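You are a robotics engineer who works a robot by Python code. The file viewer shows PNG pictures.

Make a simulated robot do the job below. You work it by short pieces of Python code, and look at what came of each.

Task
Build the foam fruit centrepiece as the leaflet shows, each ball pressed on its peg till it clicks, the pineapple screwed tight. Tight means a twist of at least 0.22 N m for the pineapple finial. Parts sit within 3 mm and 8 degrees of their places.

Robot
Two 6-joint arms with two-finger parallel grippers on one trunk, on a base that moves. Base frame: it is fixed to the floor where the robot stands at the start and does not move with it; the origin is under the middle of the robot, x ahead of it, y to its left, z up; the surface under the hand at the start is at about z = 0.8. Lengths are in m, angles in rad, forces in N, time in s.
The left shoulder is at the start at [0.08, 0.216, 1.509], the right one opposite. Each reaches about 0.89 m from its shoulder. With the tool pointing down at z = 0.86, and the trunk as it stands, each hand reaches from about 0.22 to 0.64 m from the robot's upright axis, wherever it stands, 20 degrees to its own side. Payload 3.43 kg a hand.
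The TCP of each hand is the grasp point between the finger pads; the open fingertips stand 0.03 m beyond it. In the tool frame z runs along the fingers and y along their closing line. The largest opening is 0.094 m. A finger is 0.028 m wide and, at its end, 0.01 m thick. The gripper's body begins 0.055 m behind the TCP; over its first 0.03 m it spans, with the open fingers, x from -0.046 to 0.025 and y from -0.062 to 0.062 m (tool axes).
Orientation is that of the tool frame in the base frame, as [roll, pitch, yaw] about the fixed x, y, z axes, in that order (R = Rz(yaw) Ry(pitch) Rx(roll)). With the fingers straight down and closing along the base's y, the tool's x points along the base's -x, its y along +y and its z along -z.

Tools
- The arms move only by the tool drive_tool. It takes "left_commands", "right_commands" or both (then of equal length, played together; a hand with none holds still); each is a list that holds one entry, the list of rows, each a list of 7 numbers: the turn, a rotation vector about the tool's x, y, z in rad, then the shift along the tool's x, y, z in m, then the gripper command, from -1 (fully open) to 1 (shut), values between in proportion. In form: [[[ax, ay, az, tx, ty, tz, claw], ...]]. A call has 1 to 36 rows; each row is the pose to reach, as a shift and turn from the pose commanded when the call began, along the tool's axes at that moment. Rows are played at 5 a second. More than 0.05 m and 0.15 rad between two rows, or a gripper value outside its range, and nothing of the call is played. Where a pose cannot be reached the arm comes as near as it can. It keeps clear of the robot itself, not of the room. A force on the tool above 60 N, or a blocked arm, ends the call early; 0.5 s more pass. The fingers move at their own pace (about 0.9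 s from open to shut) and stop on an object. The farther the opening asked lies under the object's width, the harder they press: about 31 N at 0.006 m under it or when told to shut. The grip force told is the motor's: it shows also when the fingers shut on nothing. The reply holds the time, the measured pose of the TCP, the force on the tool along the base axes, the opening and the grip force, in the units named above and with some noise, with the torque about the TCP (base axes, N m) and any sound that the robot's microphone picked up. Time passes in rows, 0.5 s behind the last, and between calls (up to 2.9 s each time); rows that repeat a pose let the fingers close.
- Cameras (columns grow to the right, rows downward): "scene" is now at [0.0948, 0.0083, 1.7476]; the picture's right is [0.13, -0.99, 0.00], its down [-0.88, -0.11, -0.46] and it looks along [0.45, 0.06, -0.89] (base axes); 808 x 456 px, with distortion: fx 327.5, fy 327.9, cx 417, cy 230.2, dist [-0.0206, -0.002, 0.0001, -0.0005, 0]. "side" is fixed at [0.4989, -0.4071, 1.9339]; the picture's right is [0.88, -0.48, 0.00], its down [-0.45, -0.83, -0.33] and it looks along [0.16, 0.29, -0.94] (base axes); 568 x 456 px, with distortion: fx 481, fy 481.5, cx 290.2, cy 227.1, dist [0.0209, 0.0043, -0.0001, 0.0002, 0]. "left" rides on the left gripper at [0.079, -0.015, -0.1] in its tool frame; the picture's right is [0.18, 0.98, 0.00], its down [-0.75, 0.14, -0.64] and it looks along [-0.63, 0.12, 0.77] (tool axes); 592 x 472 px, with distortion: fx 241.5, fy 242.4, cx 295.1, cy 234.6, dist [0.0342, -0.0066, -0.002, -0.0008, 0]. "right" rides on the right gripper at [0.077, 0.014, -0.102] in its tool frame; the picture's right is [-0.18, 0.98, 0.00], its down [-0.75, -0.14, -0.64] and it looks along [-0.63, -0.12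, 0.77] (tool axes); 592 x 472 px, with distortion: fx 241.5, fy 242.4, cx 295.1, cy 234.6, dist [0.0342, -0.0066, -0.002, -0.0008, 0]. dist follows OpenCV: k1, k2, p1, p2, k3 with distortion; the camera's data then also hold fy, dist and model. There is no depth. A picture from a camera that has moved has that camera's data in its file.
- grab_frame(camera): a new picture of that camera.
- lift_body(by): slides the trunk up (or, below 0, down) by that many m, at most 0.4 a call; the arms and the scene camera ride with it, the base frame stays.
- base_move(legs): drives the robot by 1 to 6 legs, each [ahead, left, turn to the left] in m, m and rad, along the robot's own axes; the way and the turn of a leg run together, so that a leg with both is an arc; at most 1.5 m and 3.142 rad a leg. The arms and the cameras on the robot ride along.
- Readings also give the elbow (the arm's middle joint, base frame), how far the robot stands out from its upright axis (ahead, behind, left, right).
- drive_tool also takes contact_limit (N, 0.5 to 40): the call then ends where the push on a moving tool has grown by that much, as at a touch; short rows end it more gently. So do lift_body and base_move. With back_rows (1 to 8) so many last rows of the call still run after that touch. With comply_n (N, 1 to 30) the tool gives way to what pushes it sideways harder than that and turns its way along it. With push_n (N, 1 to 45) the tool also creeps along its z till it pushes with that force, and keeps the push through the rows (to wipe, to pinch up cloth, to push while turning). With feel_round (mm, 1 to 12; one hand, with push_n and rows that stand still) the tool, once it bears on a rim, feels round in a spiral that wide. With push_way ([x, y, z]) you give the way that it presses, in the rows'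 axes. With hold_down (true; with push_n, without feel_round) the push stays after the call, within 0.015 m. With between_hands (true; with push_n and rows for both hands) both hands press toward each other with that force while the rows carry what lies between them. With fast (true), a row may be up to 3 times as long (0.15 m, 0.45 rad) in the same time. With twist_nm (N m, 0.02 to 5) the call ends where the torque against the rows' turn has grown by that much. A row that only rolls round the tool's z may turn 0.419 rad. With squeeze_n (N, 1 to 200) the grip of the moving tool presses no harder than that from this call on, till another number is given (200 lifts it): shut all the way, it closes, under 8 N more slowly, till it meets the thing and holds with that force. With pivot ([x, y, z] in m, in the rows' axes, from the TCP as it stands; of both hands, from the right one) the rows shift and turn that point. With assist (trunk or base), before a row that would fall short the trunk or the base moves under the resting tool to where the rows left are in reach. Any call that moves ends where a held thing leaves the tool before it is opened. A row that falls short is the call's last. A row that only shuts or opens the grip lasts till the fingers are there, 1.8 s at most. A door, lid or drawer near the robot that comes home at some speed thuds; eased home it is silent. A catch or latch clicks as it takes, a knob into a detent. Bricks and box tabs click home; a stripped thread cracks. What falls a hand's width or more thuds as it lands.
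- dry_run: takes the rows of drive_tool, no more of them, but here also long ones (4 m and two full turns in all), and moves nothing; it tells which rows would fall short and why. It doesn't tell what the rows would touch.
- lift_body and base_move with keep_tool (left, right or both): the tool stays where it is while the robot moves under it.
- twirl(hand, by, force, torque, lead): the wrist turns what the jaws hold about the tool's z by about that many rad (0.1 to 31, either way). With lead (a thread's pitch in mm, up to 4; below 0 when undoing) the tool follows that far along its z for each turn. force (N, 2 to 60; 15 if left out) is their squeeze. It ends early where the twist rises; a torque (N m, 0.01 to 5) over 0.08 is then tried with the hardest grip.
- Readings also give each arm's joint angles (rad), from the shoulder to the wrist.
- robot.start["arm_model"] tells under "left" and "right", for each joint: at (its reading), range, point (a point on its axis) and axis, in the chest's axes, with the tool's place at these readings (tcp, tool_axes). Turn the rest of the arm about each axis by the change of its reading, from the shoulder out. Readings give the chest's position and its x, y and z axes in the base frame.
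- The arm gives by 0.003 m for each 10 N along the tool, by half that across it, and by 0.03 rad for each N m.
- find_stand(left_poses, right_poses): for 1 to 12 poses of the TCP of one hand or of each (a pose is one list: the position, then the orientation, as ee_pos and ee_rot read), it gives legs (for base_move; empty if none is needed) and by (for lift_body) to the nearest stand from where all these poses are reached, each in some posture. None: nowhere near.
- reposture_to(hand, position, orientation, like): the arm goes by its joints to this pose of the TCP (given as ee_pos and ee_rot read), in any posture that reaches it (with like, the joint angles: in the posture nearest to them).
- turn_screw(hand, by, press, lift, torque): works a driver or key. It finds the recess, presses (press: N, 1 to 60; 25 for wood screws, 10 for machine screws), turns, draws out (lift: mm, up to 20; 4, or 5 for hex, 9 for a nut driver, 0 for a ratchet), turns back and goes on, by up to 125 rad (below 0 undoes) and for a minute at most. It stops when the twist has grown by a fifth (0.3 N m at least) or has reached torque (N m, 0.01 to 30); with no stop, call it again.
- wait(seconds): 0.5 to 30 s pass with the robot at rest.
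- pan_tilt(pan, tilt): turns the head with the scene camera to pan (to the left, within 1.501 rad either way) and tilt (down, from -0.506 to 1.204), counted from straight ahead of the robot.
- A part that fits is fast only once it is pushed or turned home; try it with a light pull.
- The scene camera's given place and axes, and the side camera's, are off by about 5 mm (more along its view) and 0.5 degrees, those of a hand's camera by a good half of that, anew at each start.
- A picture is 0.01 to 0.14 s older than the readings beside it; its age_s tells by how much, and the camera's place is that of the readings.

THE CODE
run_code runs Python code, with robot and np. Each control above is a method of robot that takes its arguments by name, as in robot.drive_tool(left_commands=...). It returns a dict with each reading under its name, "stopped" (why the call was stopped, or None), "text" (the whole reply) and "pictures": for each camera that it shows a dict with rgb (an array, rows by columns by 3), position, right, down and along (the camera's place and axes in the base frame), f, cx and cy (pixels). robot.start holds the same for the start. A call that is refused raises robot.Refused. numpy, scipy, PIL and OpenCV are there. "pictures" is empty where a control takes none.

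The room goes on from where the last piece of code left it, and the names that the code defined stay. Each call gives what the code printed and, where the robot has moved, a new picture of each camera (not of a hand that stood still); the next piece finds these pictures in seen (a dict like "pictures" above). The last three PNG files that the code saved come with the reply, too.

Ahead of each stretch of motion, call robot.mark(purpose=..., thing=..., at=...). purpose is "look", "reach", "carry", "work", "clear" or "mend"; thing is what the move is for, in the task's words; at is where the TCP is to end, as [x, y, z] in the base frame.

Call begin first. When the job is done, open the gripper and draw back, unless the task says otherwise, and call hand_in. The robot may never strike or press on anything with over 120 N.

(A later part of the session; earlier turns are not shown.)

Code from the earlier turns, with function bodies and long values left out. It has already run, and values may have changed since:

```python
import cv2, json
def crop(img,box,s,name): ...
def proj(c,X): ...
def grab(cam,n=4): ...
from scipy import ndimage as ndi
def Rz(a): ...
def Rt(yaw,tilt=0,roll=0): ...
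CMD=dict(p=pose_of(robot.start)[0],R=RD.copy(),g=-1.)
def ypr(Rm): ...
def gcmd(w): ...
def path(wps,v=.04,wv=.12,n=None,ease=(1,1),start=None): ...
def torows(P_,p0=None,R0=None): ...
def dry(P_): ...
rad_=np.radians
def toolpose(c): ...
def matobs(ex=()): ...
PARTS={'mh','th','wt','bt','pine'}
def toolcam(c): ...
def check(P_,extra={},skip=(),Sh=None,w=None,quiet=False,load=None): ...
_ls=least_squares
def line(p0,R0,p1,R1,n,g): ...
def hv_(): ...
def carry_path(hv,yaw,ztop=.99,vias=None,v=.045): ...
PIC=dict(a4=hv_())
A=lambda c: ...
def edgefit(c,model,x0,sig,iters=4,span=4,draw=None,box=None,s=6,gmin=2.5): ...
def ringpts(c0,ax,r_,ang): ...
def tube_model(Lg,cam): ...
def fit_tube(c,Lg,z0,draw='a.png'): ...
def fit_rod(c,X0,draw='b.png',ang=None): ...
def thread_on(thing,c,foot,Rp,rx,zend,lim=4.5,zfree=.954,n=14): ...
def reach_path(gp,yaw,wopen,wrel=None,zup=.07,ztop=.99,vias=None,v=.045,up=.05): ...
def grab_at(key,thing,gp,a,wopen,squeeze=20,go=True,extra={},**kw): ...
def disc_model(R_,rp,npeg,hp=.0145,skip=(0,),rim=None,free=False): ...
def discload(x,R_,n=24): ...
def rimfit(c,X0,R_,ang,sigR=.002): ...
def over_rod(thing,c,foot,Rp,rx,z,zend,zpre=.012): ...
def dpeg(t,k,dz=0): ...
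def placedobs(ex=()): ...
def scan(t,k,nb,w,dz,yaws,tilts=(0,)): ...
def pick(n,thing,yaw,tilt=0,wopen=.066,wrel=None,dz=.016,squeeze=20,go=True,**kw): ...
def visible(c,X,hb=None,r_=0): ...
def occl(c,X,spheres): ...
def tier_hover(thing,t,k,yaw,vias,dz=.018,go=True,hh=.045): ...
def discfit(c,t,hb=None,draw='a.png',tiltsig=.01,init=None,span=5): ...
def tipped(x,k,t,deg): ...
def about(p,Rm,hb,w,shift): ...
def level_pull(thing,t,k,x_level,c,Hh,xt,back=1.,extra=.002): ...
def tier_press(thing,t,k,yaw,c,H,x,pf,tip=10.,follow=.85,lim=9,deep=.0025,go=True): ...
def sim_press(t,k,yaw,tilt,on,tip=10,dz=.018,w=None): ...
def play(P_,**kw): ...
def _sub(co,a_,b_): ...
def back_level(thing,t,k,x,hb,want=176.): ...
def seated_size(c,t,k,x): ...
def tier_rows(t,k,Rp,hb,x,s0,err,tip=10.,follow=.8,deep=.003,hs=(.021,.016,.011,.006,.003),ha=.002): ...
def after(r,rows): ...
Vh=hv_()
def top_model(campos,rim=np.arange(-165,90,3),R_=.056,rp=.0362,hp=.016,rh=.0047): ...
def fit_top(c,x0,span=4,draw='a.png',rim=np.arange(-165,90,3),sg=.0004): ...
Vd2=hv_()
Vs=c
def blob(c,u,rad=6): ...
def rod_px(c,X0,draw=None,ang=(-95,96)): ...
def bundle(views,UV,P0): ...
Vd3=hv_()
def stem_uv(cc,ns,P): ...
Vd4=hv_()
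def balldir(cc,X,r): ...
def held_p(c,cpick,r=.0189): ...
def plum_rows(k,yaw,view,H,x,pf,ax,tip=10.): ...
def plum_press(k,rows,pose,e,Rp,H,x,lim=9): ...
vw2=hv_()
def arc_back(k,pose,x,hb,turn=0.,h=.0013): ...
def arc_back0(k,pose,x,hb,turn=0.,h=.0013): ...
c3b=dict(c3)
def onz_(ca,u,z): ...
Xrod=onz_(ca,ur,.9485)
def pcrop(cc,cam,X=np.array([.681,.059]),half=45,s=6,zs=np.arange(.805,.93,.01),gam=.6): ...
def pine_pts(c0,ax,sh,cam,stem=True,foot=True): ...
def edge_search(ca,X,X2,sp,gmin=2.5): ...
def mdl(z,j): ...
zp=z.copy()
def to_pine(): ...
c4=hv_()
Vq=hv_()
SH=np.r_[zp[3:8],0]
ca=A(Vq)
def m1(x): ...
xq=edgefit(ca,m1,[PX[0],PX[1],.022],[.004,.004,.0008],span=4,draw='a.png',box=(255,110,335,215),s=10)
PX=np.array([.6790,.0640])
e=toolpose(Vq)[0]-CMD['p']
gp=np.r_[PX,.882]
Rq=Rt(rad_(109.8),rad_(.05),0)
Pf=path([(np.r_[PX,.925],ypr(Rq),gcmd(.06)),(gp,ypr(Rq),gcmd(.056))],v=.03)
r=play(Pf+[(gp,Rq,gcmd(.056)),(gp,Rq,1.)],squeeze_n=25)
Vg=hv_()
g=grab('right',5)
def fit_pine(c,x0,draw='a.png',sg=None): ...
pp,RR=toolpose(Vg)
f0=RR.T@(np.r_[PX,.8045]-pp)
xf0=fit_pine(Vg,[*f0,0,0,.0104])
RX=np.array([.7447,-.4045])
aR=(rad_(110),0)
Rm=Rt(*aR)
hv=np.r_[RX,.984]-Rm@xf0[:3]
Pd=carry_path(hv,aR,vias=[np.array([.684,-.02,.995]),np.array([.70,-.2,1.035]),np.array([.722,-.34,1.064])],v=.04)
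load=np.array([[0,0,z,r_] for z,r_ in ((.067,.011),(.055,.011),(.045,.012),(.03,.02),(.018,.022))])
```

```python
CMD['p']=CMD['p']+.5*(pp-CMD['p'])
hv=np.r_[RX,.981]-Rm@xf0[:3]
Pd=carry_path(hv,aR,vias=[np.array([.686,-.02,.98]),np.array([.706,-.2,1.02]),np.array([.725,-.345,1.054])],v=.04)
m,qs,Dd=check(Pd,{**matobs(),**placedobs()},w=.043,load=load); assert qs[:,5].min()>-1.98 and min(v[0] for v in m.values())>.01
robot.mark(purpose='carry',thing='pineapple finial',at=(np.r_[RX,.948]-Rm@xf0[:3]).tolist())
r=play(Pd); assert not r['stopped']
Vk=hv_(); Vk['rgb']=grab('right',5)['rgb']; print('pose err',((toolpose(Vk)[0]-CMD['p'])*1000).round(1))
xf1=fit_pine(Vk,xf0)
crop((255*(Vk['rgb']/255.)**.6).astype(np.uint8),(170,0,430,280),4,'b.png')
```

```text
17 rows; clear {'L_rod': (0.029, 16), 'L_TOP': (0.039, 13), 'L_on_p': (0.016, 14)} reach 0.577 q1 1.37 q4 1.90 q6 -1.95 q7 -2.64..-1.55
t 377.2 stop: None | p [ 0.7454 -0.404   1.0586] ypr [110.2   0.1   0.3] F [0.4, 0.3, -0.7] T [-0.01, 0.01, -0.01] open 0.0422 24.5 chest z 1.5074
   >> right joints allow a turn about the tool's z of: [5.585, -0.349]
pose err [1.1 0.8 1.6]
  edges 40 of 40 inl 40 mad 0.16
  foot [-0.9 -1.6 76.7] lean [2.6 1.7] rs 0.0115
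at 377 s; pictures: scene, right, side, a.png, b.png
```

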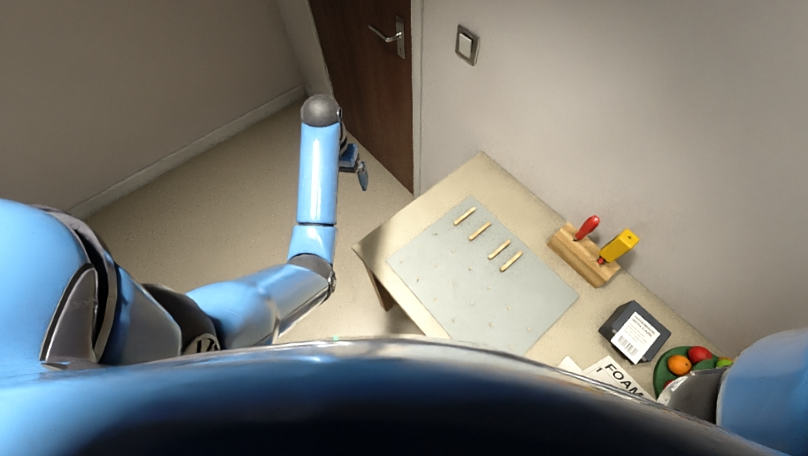

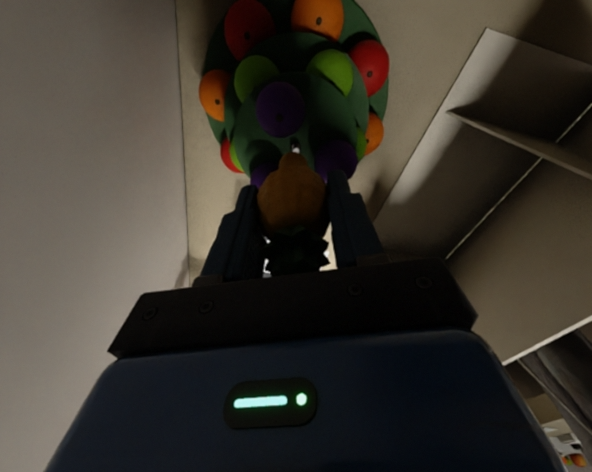

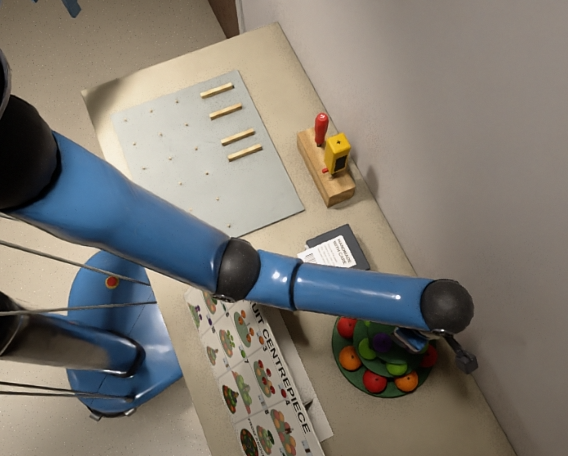

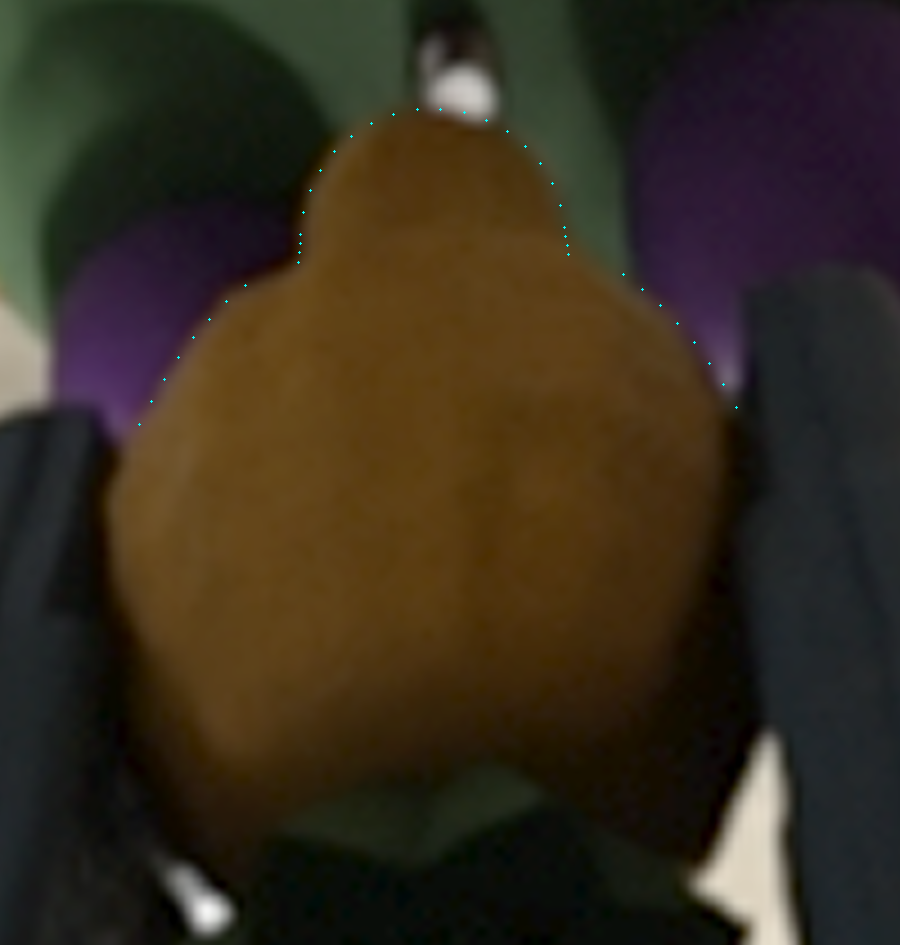

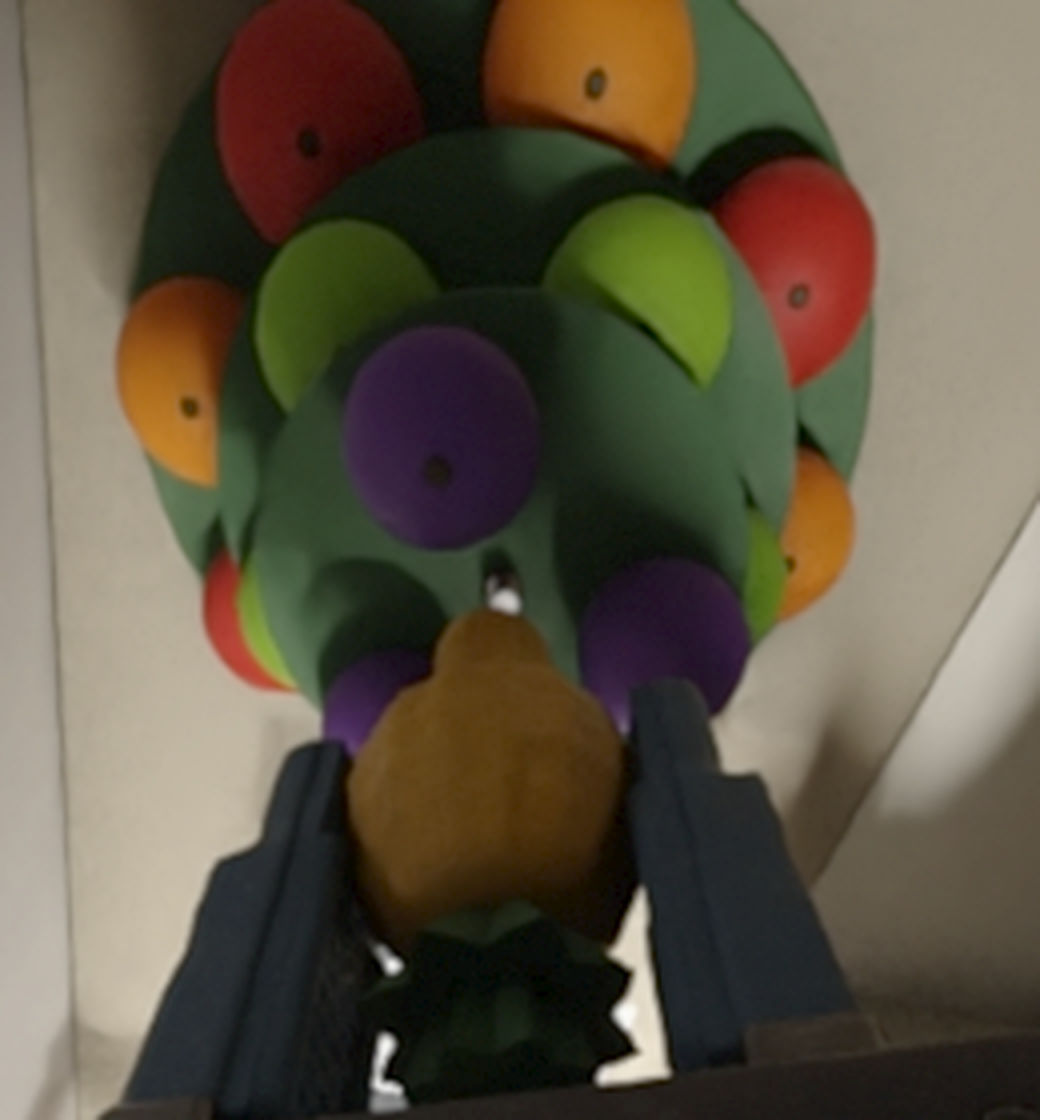

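```python
ca=A(Vk); im=Vk['rgb'].astype(float).min(2); ys,xs=np.mgrid[145:156,290:303]; v=im[ys,xs]; w=np.clip((v-.45*v.max())/(.25*v.max()),0,1); ur=np.array([(w*xs).sum(),(w*ys).sum()])/w.sum(); print(ur,w.sum(),onz_(ca,ur,.9485))
def ring_fit(c,us,rad=4):
    ca=A(c); uu=[blob(c,u,rad=rad) for u in us]; X=np.array([onz_(ca,u,.8661) for u in uu]); k=np.round((np.degrees(np.arctan2(X[:,1]+.405,X[:,0]-.7447))-176)/45)
    mm=lambda y:np.c_[y[0]+.0882*np.cos(y[3]+k*np.pi/4),y[1]+.0882*np.sin(y[3]+k*np.pi/4),np.full(len(k),y[2])]
    s=_ls(lambda y:np.r_[((proj(ca,mm(y))-np.array(uu))/.3).ravel(),(y[2]-.8661)/.001],[.7447,-.405,.8661,rad_(176)],x_scale=[.001,.001,.001,.01]); print('base',s.x[:3],'%.1f'%np.degrees(s.x[3]),'res',np.abs(s.fun*.3).max().round(2)); return s.x
bx=ring_fit(Vk,[(247,35.5),(318.5,21),(369.3,73.5),(217,101.5)])
ring_fit(c3b,[(282.4,84.8),(365.3,106.9),(217,134),(391.7,174.4)]); print('then rod',Xrod)
pp,RR=toolpose(Vk); ft=np.array([0,-.0014,.0767]); print('foot',pp+RR@ft)
xp,pfp=discfit(Vk,'p',None,draw='a.png')
```

```text
[296.0848 149.8213] 20.11604938271605 [ 0.7428 -0.4037  0.9485]
base [ 0.7429 -0.4028  0.8649] 175.9 res 0.37
base [ 0.7449 -0.4046  0.8651] 175.9 res 0.29
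then rod [ 0.7453 -0.4046  0.9485]
foot [ 0.7458 -0.4042  0.9826]
  edges 104 of 115 inl 71 mad 0.34
  disc [ 0.7437 -0.403   0.9378] tilt [-1.7 -0.6] turn 178.3
at 377 s; pictures: a.png
```

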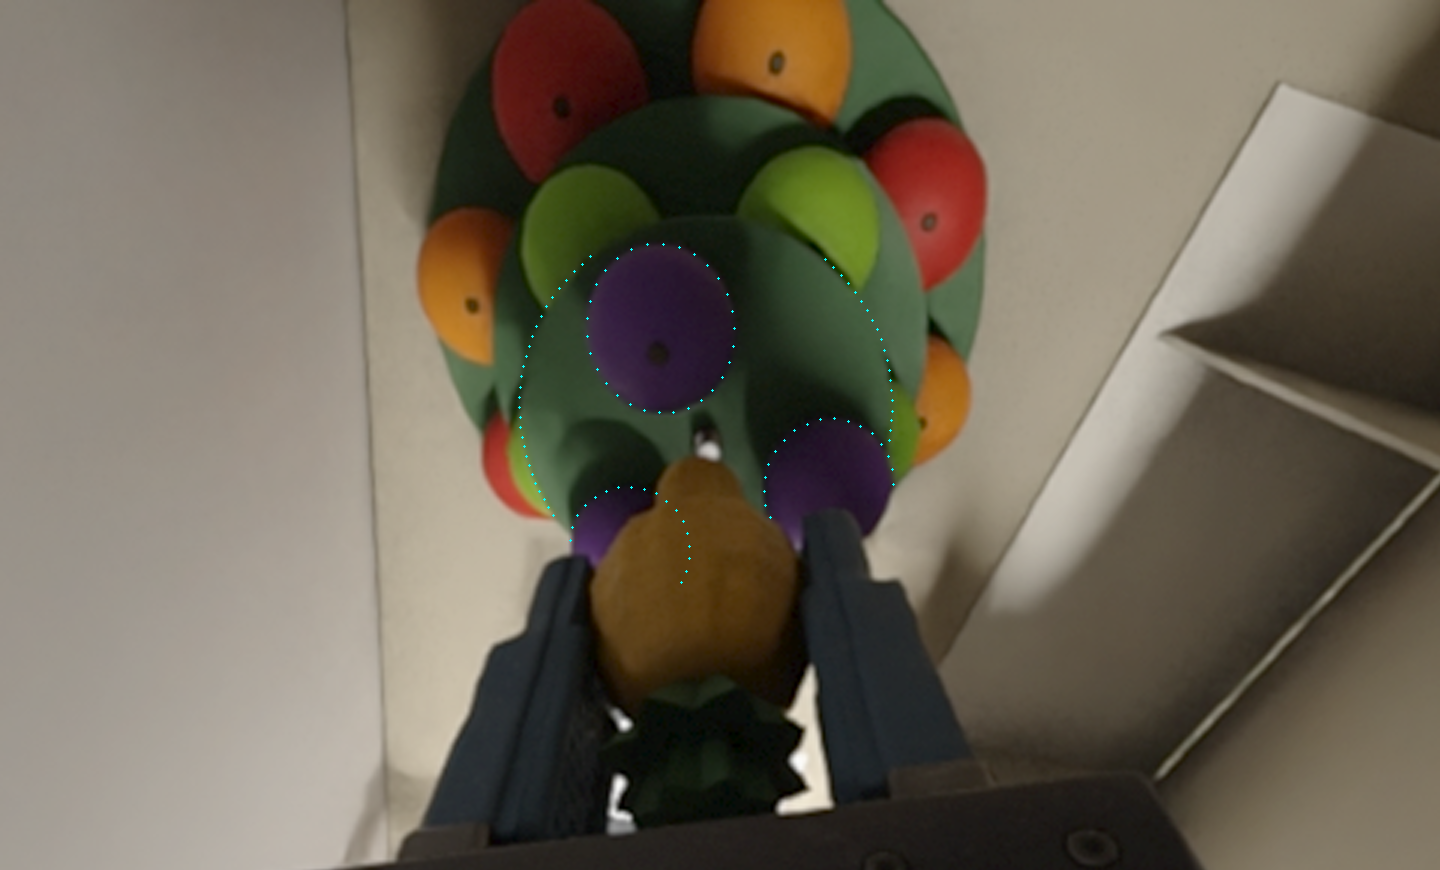

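```python
def auto_ring(c,quiet=True):
    ca=A(c); us=[]
    for k in range(8):
        a=rad_(176+45*k); X=np.array([.7442+.0882*np.cos(a),-.4042+.0882*np.sin(a),.8661]); u=proj(ca,X)[0]
        if not (8<u[1]<280 and 10<u[0]<580) or not visible(ca,X[None])[0]: continue
        o=ca['position']; hid=False
        for z,R_ in ((.881,.0805),(.9383,.058)):
            if z>.9 and c.get('notop'): continue
            q=o+(X-o)*(z-o[2])/(X[2]-o[2]); hid|=np.hypot(q[0]-.7442,q[1]+.4042)<R_+.002
        hid|=not occl(ca,X[None],[(dpeg('l',j,.0208),.0245) for j in range(5)]+([] if c.get('notop') else [(dpeg('p',j,.018),.021) for j in range(3)]))[0]
        if hid: continue
        dist=np.linalg.norm(X-o); rad=int(round(.0026*242/dist*1.25+2)); x0,y0=np.round(u).astype(int); pt=ndi.gaussian_filter(c['rgb'][max(0,y0-5):y0+6,x0-5:x0+6,0].astype(float),1); j,i=np.unravel_index(pt.argmin(),pt.shape)
        us.append((x0-5+i,max(0,y0-5)+j))
    if len(us)<3: print('few',len(us)); return None
    return ring_fit(c,us,rad=4 if dist>.23 else 5)
res=[]
for nm,cc in (('Vh',dict(Vh,notop=1)),('Vs',dict(Vs,notop=1)),('Vd2',Vd2),('Vd3',Vd3),('Vd4',Vd4),('p1',PIC['p1']),('vw2',vw2),('p0',PIC['p0']),('c3b',c3b),('c4',c4),('Vk',Vk)):
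    pp_,RR_=toolpose(cc); print(nm,'yaw %.0f'%np.degrees(ypr(RR_)[0]),end=' ')
    try: y=auto_ring(cc)
    except Exception as ex_: print(ex_); y=None
    if y is not None: res.append((nm,RR_,y))
```

```text
Vh yaw -40 base [ 0.7451 -0.4057  0.8586] 175.6 res 4.32
Vs yaw -40 few 2
Vd2 yaw -35 base [ 0.7453 -0.4053  0.8648] 175.7 res 0.38
Vd3 yaw -35 base [ 0.7448 -0.4058  0.8636] 176.0 res 0.75
Vd4 yaw -35 base [ 0.7449 -0.4056  0.8648] 175.9 res 0.38
p1 yaw -58 few 1
vw2 yaw 49 few 1
p0 yaw -4 base [ 0.7456 -0.4051  0.8651] 175.9 res 0.31
c3b yaw -3 base [ 0.7449 -0.4044  0.8651] 176.0 res 0.29
c4 yaw -1 base [ 0.7449 -0.4043  0.8655] 176.0 res 0.17
Vk yaw 110 base [ 0.7429 -0.4028  0.8649] 175.9 res 0.37
at 377 s; pictures: none, as the robot has not moved
```

```python
D=[(-35,.7450,-.4056,1.5),(-3,.7451,-.4046,1.5),(110,.7430,-.4030,1.3),(-58,.7448,-.4061,.8),(50,.7451,-.4024,1.)]
Aq=[];bq=[]
for y,a,b,w in D:
    R_=Rt(rad_(y))[:2,:2]; Aq.append(w*np.c_[np.eye(2),R_]); bq.append(w*np.array([a,b]))
s,res_,_,_=np.linalg.lstsq(np.vstack(Aq),np.concatenate(bq),rcond=None); print('true centre',s[:2],'bias in tool xy',s[2:]*1000,'res',((np.vstack(Aq)@s-np.concatenate(bq))*1000).round(1))
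CT,bias=s[:2],s[2:]
```

```text
true centre [ 0.7436 -0.4045] bias in tool xy [-1.8064  0.0008] res [ 0.1  0.1  0.4  0.  -0.1  0.3 -0.2  0.1 -0.4 -0.7]
at 377 s; pictures: none, as the robot has not moved
```

```python
ftT=np.array([.0016,-.0014,.0767]); axT=np.array([0,.022,-1.]); axT/=np.linalg.norm(axT)
rodT=np.array([.7436,-.4049]); e=pp-CMD['p']; print(e,np.degrees(ypr(RR)),np.degrees(ypr(CMD['R'])))
a=RR@axT; w=np.cross(a,[0,0,1]); fw=pp+RR@ftT
p1,R1=about(CMD['p'],CMD['R'],ftT,w*.9,np.r_[rodT-fw[:2],.953-fw[2]]); print(p1,np.degrees(ypr(R1)))
robot.mark(purpose='carry',thing='pineapple finial',at=(p1-[0,0,.008]).tolist())
mid=p1+[0,0,.012]
r=play(path([(mid,ypr(R1),None),(p1,ypr(R1),None)],v=.018))
Vk2=hv_(); Vk2['rgb']=grab('right',4)['rgb']; pp,RR=toolpose(Vk2); print('foot',pp+RR@ftT,'axis',RR@axT)
y=auto_ring(Vk2); 
if y is not None: print('rod true',y[:2]+[.0001,-.0004]-RR[:2,:2]@bias)
crop((255*(Vk2['rgb']/255.)**.6).astype(np.uint8),(170,0,430,280),4,'b.png')
```

```text
[0.0011 0.0008 0.0016] [110.2333   0.0555   0.2002] [110.   0.   0.]
[ 0.7421 -0.4041  1.0281] [110.0004  -0.0539   0.9538]
t 378.5 stop: None | p [ 0.7428 -0.4029  1.0278] ypr [110.2  -0.3   1. ] F [0.3, 0.1, -0.4] T [0.0, -0.02, -0.02] open 0.0422 23.9 chest z 1.5074
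   >> right joints allow a turn about the tool's z of: [5.585, -0.349]
foot [ 0.7432 -0.4048  0.9508] axis [-0.0062  0.002   1.    ]
base [ 0.7427 -0.4024  0.8643] 175.9 res 0.55
rod true [ 0.7435 -0.4045]
at 378 s; pictures: scene, right, side, b.png
```

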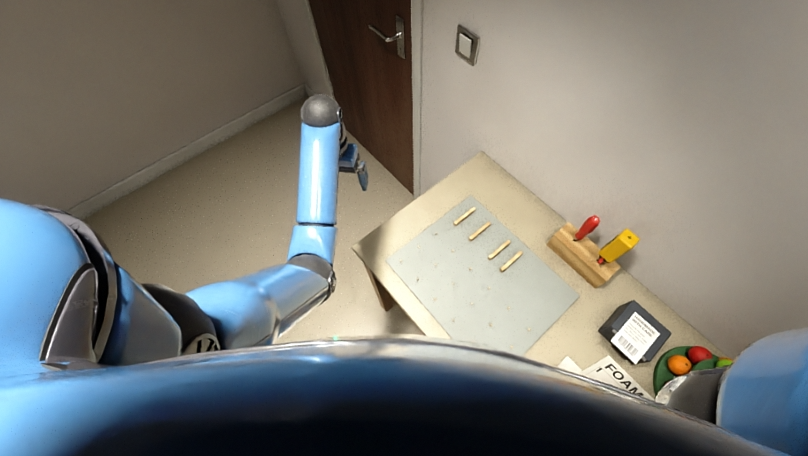

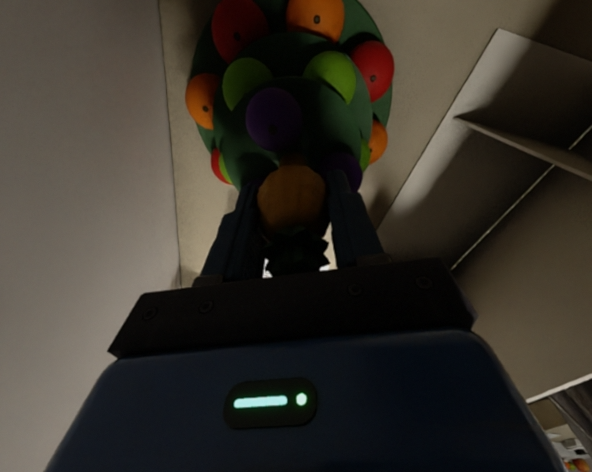

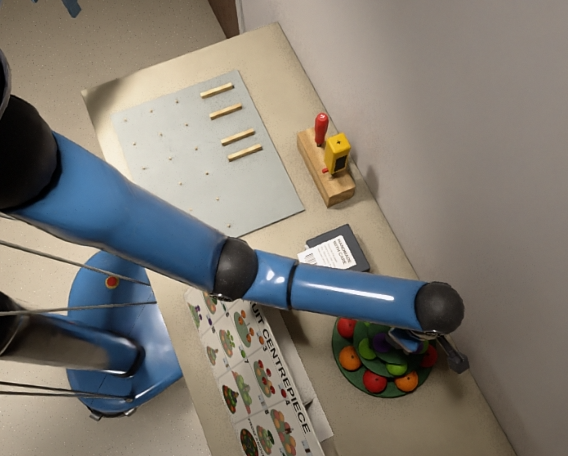

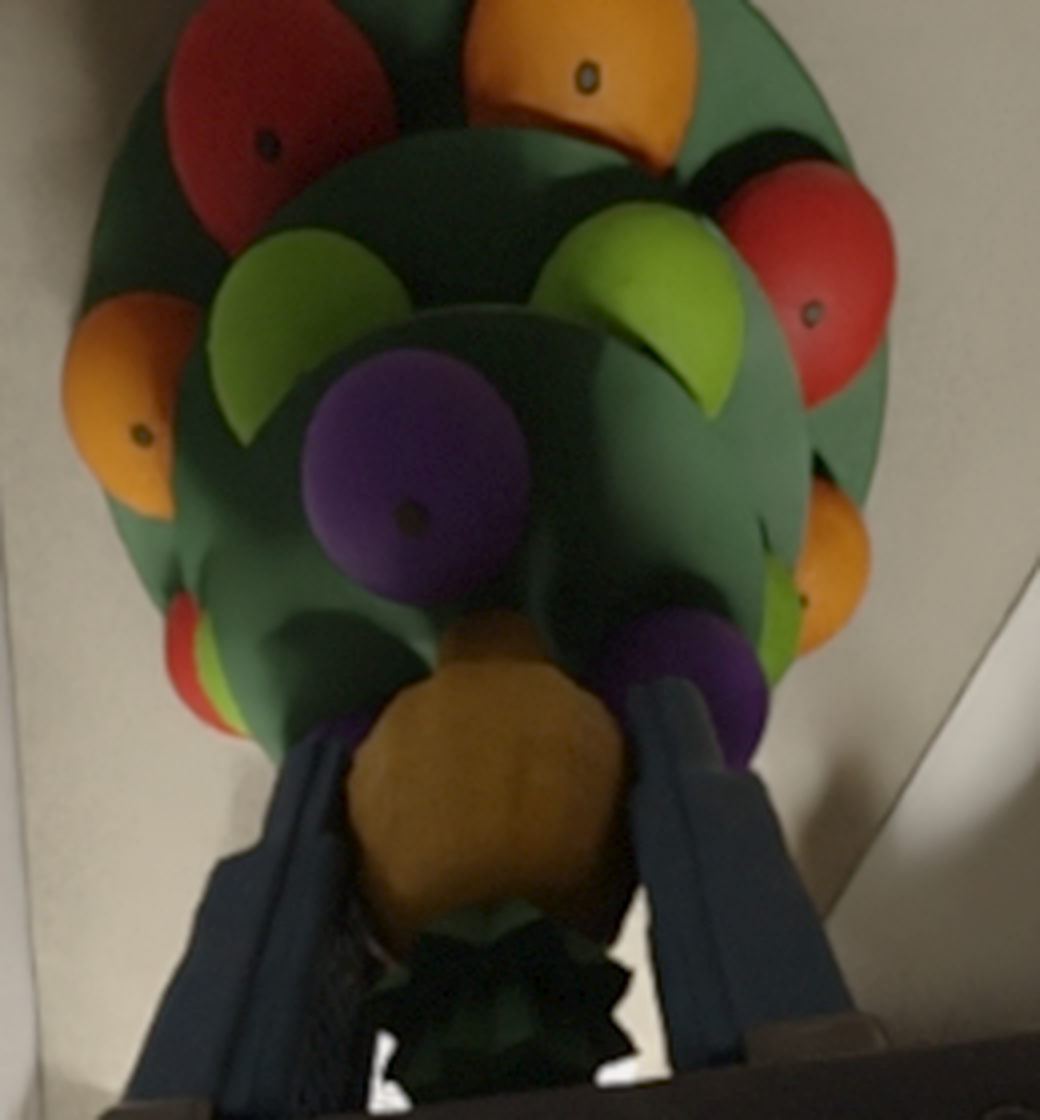

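```python
p1=CMD['p']+[.0003,.0002,-.001]; R1=CMD['R']; p2=p1-[0,0,.013]
robot.mark(purpose='carry',thing='pineapple finial',at=p2.tolist())
r=play([(p1,R1,1.)]+line(p1,R1,p2,R1,8,1.),contact_limit=4.5)
Vk3=hv_(); Vk3['rgb']=grab('right',4)['rgb']; pp,RR=toolpose(Vk3); print('foot',pp+RR@ftT,'axis',RR@axT)
CMD['R']=R1; CMD['p']=np.r_[p2[:2],pp[2] if r['stopped'] else p2[2]]
y=auto_ring(Vk3); xf2=fit_pine(Vk3,xf1)
```

```text
t 380.4 stop: stopped in row 7 (right hand): the force on the tool changed by as much as was asked; the commanded pose now lies on the row's line, as far along as the tool got | p [ 0.7429 -0.4027  1.0198] ypr [110.3  -0.2   1.1] F [2.4, 2.1, -2.4] T [0.0, -0.03, 0.02] open 0.0422 23.9 chest z 1.5074
   >> right joints allow a turn about the tool's z of: [5.585, -0.349] | stopped in row 7 (right hand): the force on the tool changed by as much as was asked; the commanded pose now lies on the row's line, as far along as the tool got
foot [ 0.7431 -0.4045  0.9432] axis [-0.0042  0.0014  1.    ]
base [ 0.7426 -0.4031  0.8649] 175.6 res 0.41
  edges 39 of 40 inl 34 mad 0.28
  foot [-1.6 -1.4 76.7] lean [3.1 1.3] rs 0.0115
at 380 s; pictures: scene, right, side, a.png
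```

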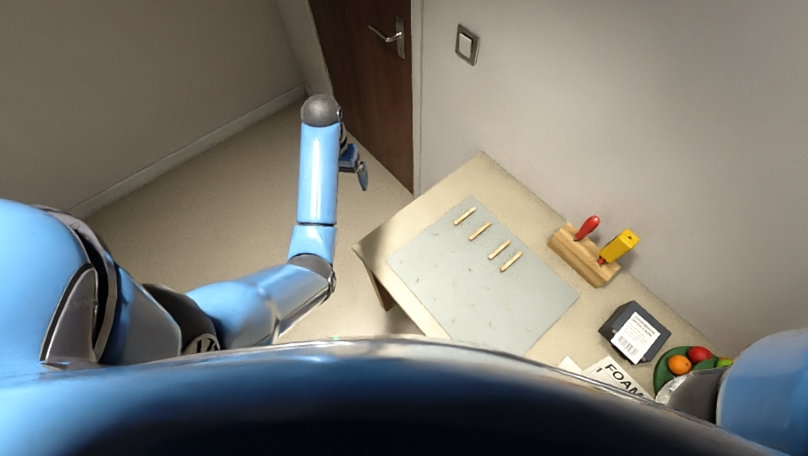

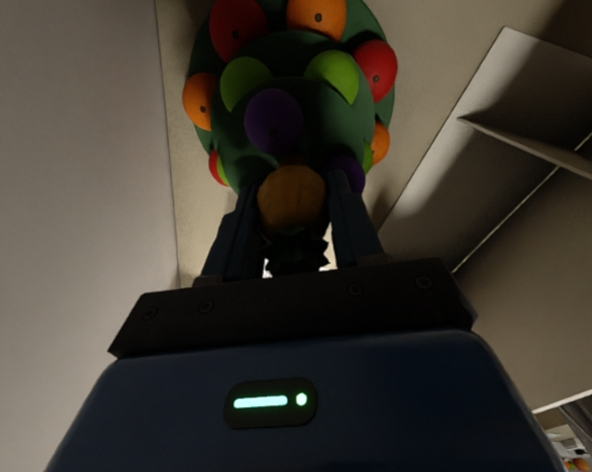

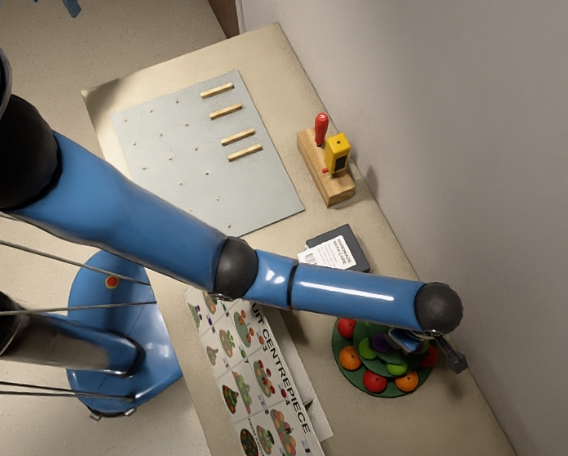

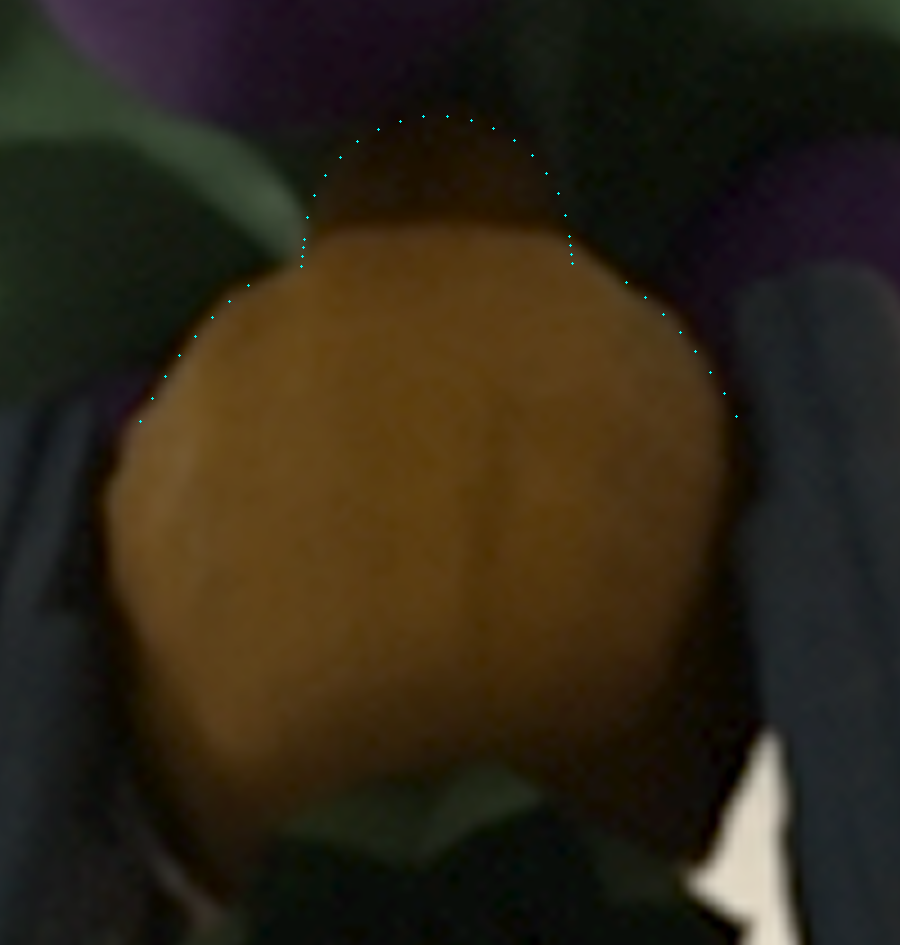

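```python
p0=CMD['p']+[.0004,.0003,0]; R0=CMD['R']; axp=p0+R0@ftT; print('axis (commanded frame)',axp,'actual-cmd',pp-CMD['p'])
def stroke(p0,R0,axp,tot,n):
    w=np.ones(n); w[0]=.5; w[-1]=.5; s=np.cumsum(w)/w.sum()*tot; c0=np.r_[axp[:2],0]
    return [(c0+Rz(-a)@(p0-c0),Rz(-a)@R0,1.) for a in s]
rws=stroke(p0,R0,axp,5.1,36); rows_=np.array(torows(rws)); print(rows_[[0,1,17,22,35]].round(4))
check(rws,placedobs(),w=.043); d=dry(rws)
```

```text
axis (commanded frame) [ 0.7435 -0.4052  0.9432] actual-cmd [0.0001 0.0012 0.    ]
[[-0.0001 -0.0012  0.0728 -0.0001 -0.0006 -0.      1.    ]
 [-0.0002 -0.0036  0.2185 -0.0001 -0.0008 -0.      1.    ]
 [-0.0024 -0.0424  2.5496  0.0028 -0.0016 -0.      1.    ]
 [ 0.0028  0.05   -3.0042  0.0032 -0.0005 -0.      1.    ]
 [ 0.0011  0.0197 -1.183   0.001   0.001   0.      1.    ]]
36 rows; clear {'wall': (0.044, 33), 'rod': (0.041, 5), 'on_p': (0.015, 28)} reach 0.596 q1 1.38 q4 1.28 q6 -1.76 q7 -2.57..2.46
dry: right hand would fall short: row 23, 24, 25, 26, 27, 28, 29, 30, 31, 32, 33, 34, 35, 36 (row 23: joint 6 at its end (1 is at the shoulder); short by 0.001 m and 2.635 rad; another posture of the arm reaches the last pose; with assist the robot looks for a place from which the rows are in reach)
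at 380 s; pictures: scene, side
```

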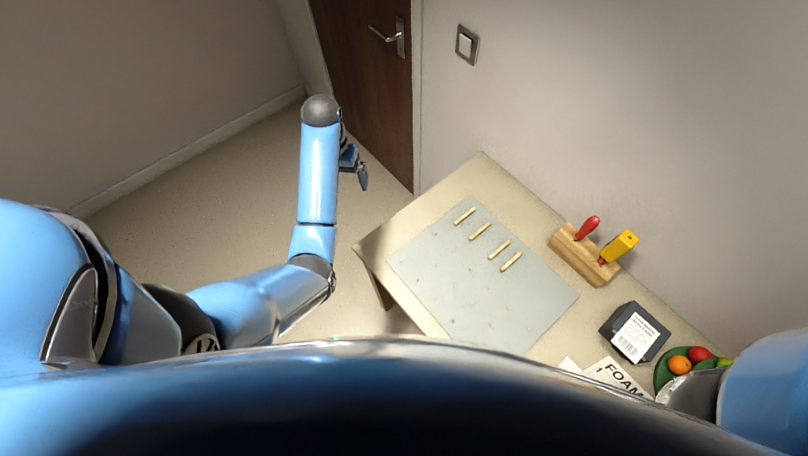

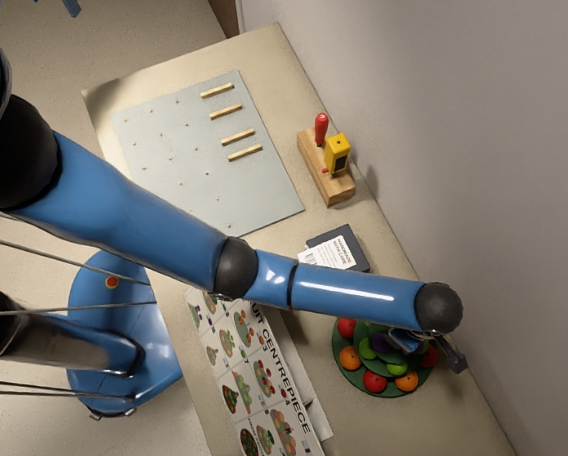

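```python
_torows0=torows
def torows(P_):
    R_=np.array(_torows0(P_),float); prev=np.zeros(3)
    for i in range(len(R_)):
        v=R_[i,:3]; n=np.linalg.norm(v)
        if n>1e-9:
            alt=v*(1-2*np.pi/n)
            if np.linalg.norm(alt-prev)<np.linalg.norm(v-prev): R_[i,:3]=alt
        prev=R_[i,:3]
    return R_.tolist()
rows_=np.array(torows(rws)); print(rows_[[21,22,35]].round(4), np.linalg.norm(np.diff(rows_[:,:3],axis=0),axis=1).max()); d=dry(rws)
```

```text
[[-0.0029 -0.0522  3.1324  0.0032 -0.0007 -0.      1.    ]
 [-0.0031 -0.0546  3.2781  0.0032 -0.0005 -0.      1.    ]
 [-0.0048 -0.0849  5.0993  0.001   0.001   0.      1.    ]] 0.1457142857142869
dry: every row is in reach
at 380 s; pictures: scene, side
```

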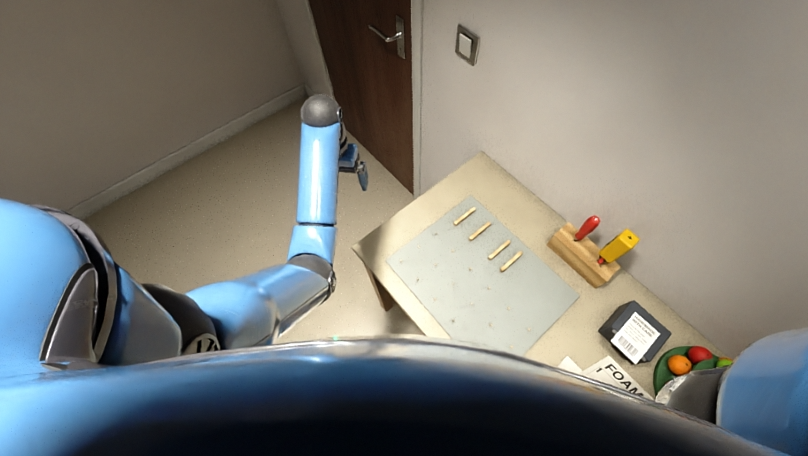

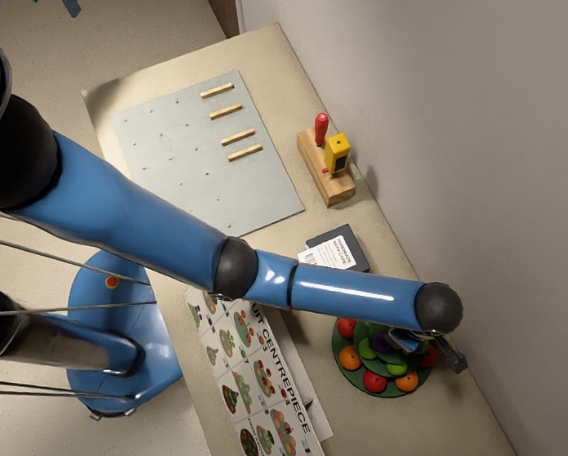

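```python
robot.mark(purpose='work',thing='pineapple finial',at=(rws[-1][0]-[0,0,.0015]).tolist())
r=play(rws,push_n=4,twist_nm=.14); print(r['text'][r['text'].find('head pan'):])
Vt=hv_(); Vt['rgb']=grab('right',4)['rgb']; pp,RR=toolpose(Vt); print('foot',pp+RR@ftT,'axis',RR@axT)
y=auto_ring(Vt); xf3=fit_pine(Vt,xf1)
crop((255*(Vt['rgb']/255.)**.6).astype(np.uint8),(170,0,430,280),4,'b.png')
```

```text
t 388.0 stop: None | p [ 0.7422 -0.404   1.0197] ypr [177.5  -0.1   1.1] F [-1.7, 2.3, 4.3] T [0.04, 0.04, 0.04] open 0.0422 24.6 chest z 1.5072
   >> right joints allow a turn about the tool's z of: [0.524, -5.411]
head pan, tilt: [0.129, 1.098]
foot [ 0.7435 -0.405   0.9426] axis [-0.0011 -0.0036  1.    ]
base [ 0.7419 -0.4052  0.865 ] 175.7 res 0.38
  edges 39 of 40 inl 34 mad 0.21
  foot [-0.7 -1.2 76.7] lean [3.4 0.6] rs 0.0113
at 388 s; pictures: scene, right, side, a.png, b.png
```

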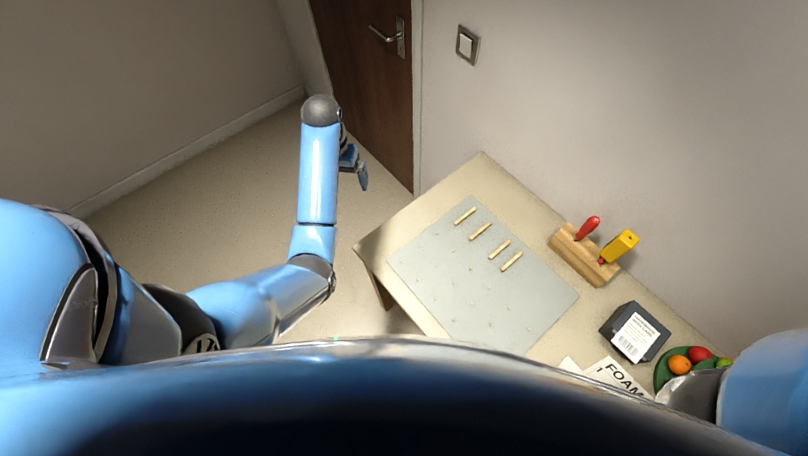

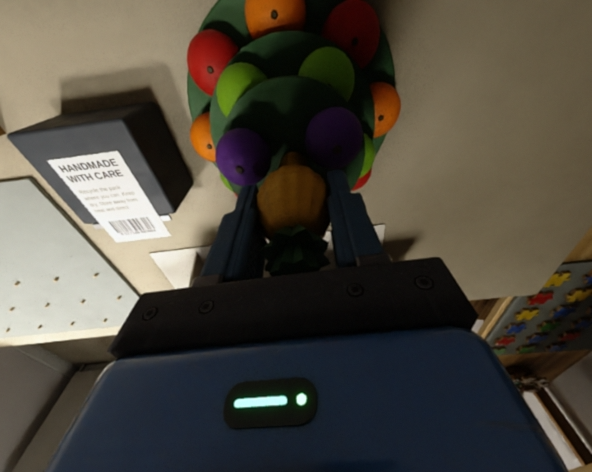

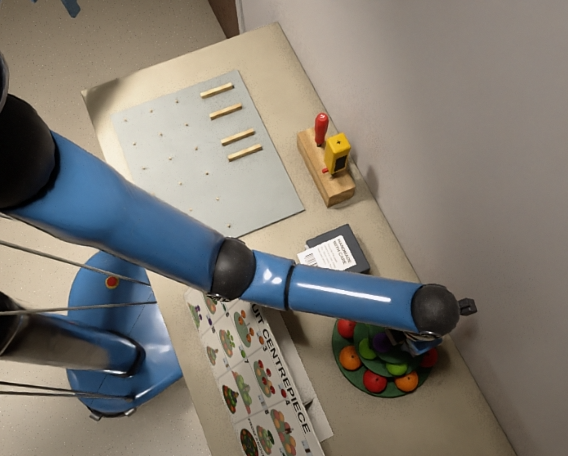

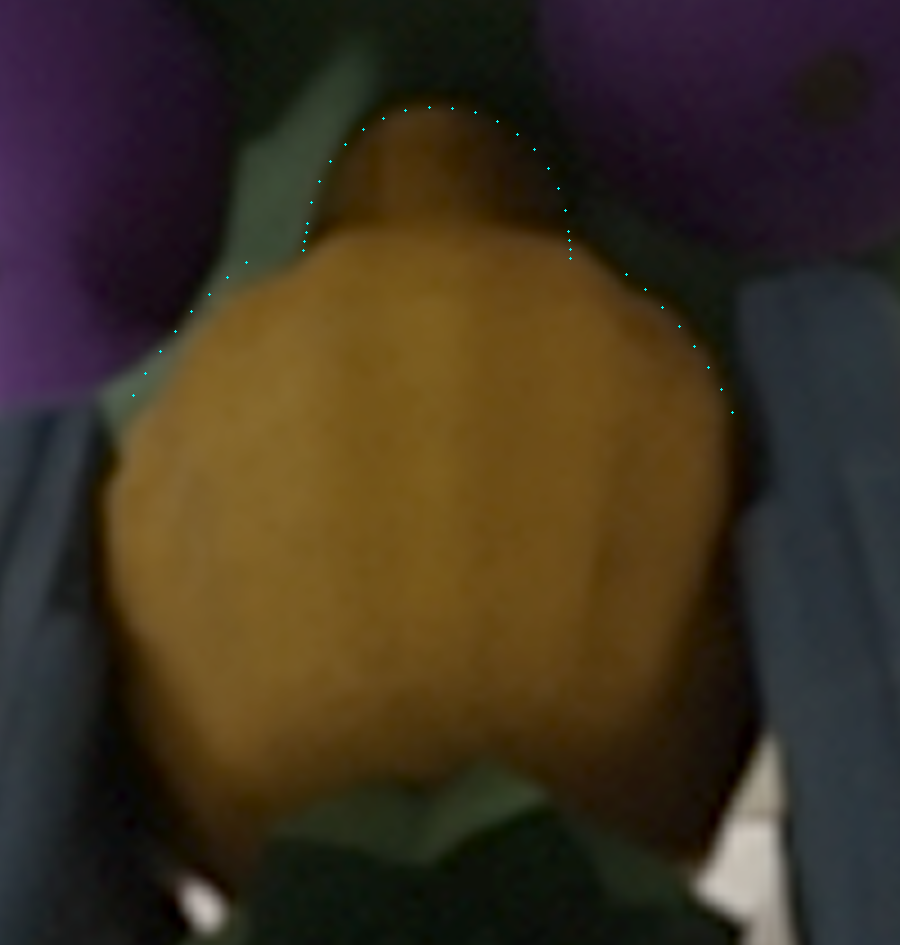

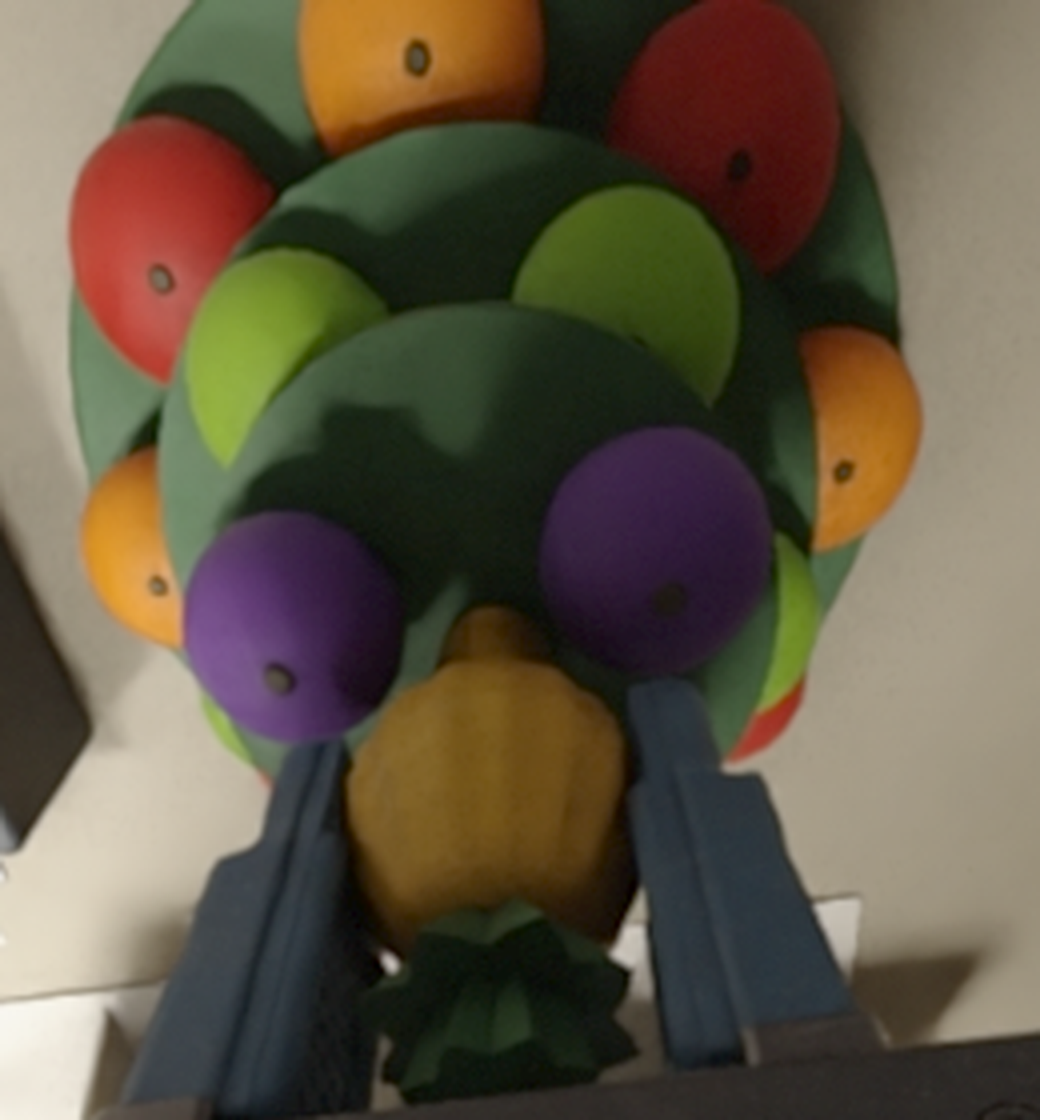

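```python
CMD['R']=rws[-1][1]; CMD['p']=np.r_[rws[-1][0][:2],pp[2]-.0013]; z_before=pp[2]
up=CMD['p']+[-.0002,.0004,.0026]
robot.mark(purpose='work',thing='pineapple finial',at=up.tolist())
r=play([(up,CMD['R'],1.)]*3); Vu=hv_(); Vu['rgb']=grab('right',4)['rgb']; print('z',toolpose(Vu)[0][2],z_before); y2=auto_ring(Vu)
def shift_px(a,b,box):
    f=lambda c:(c['rgb'][box[1]:box[3],box[0]:box[2]].astype(np.float32).mean(2))**.6
    wm=np.eye(2,3,dtype=np.float32); _,wm=cv2.findTransformECC(f(a),f(b),wm,cv2.MOTION_TRANSLATION); return wm[:,2]
print('scene shift px',shift_px(Vt,Vu,(200,10,390,140)),'pineapple',shift_px(Vt,Vu,(262,160,325,255)))
```

```text
t 388.6 stop: None | p [ 0.7422 -0.4041  1.0197] ypr [177.5   0.1   1. ] F [-2.9, 1.9, -1.3] T [-0.01, -0.03, -0.04] open 0.0422 24.7 chest z 1.5067
   >> right joints allow a turn about the tool's z of: [0.524, -5.411]
z 1.0193525084115207 1.0193390951860235
base [ 0.7419 -0.4046  0.865 ] 175.7 res 0.32
scene shift px [-0.016  -0.1635] pineapple [-0.0257 -0.0092]
at 389 s; pictures: scene, side
```

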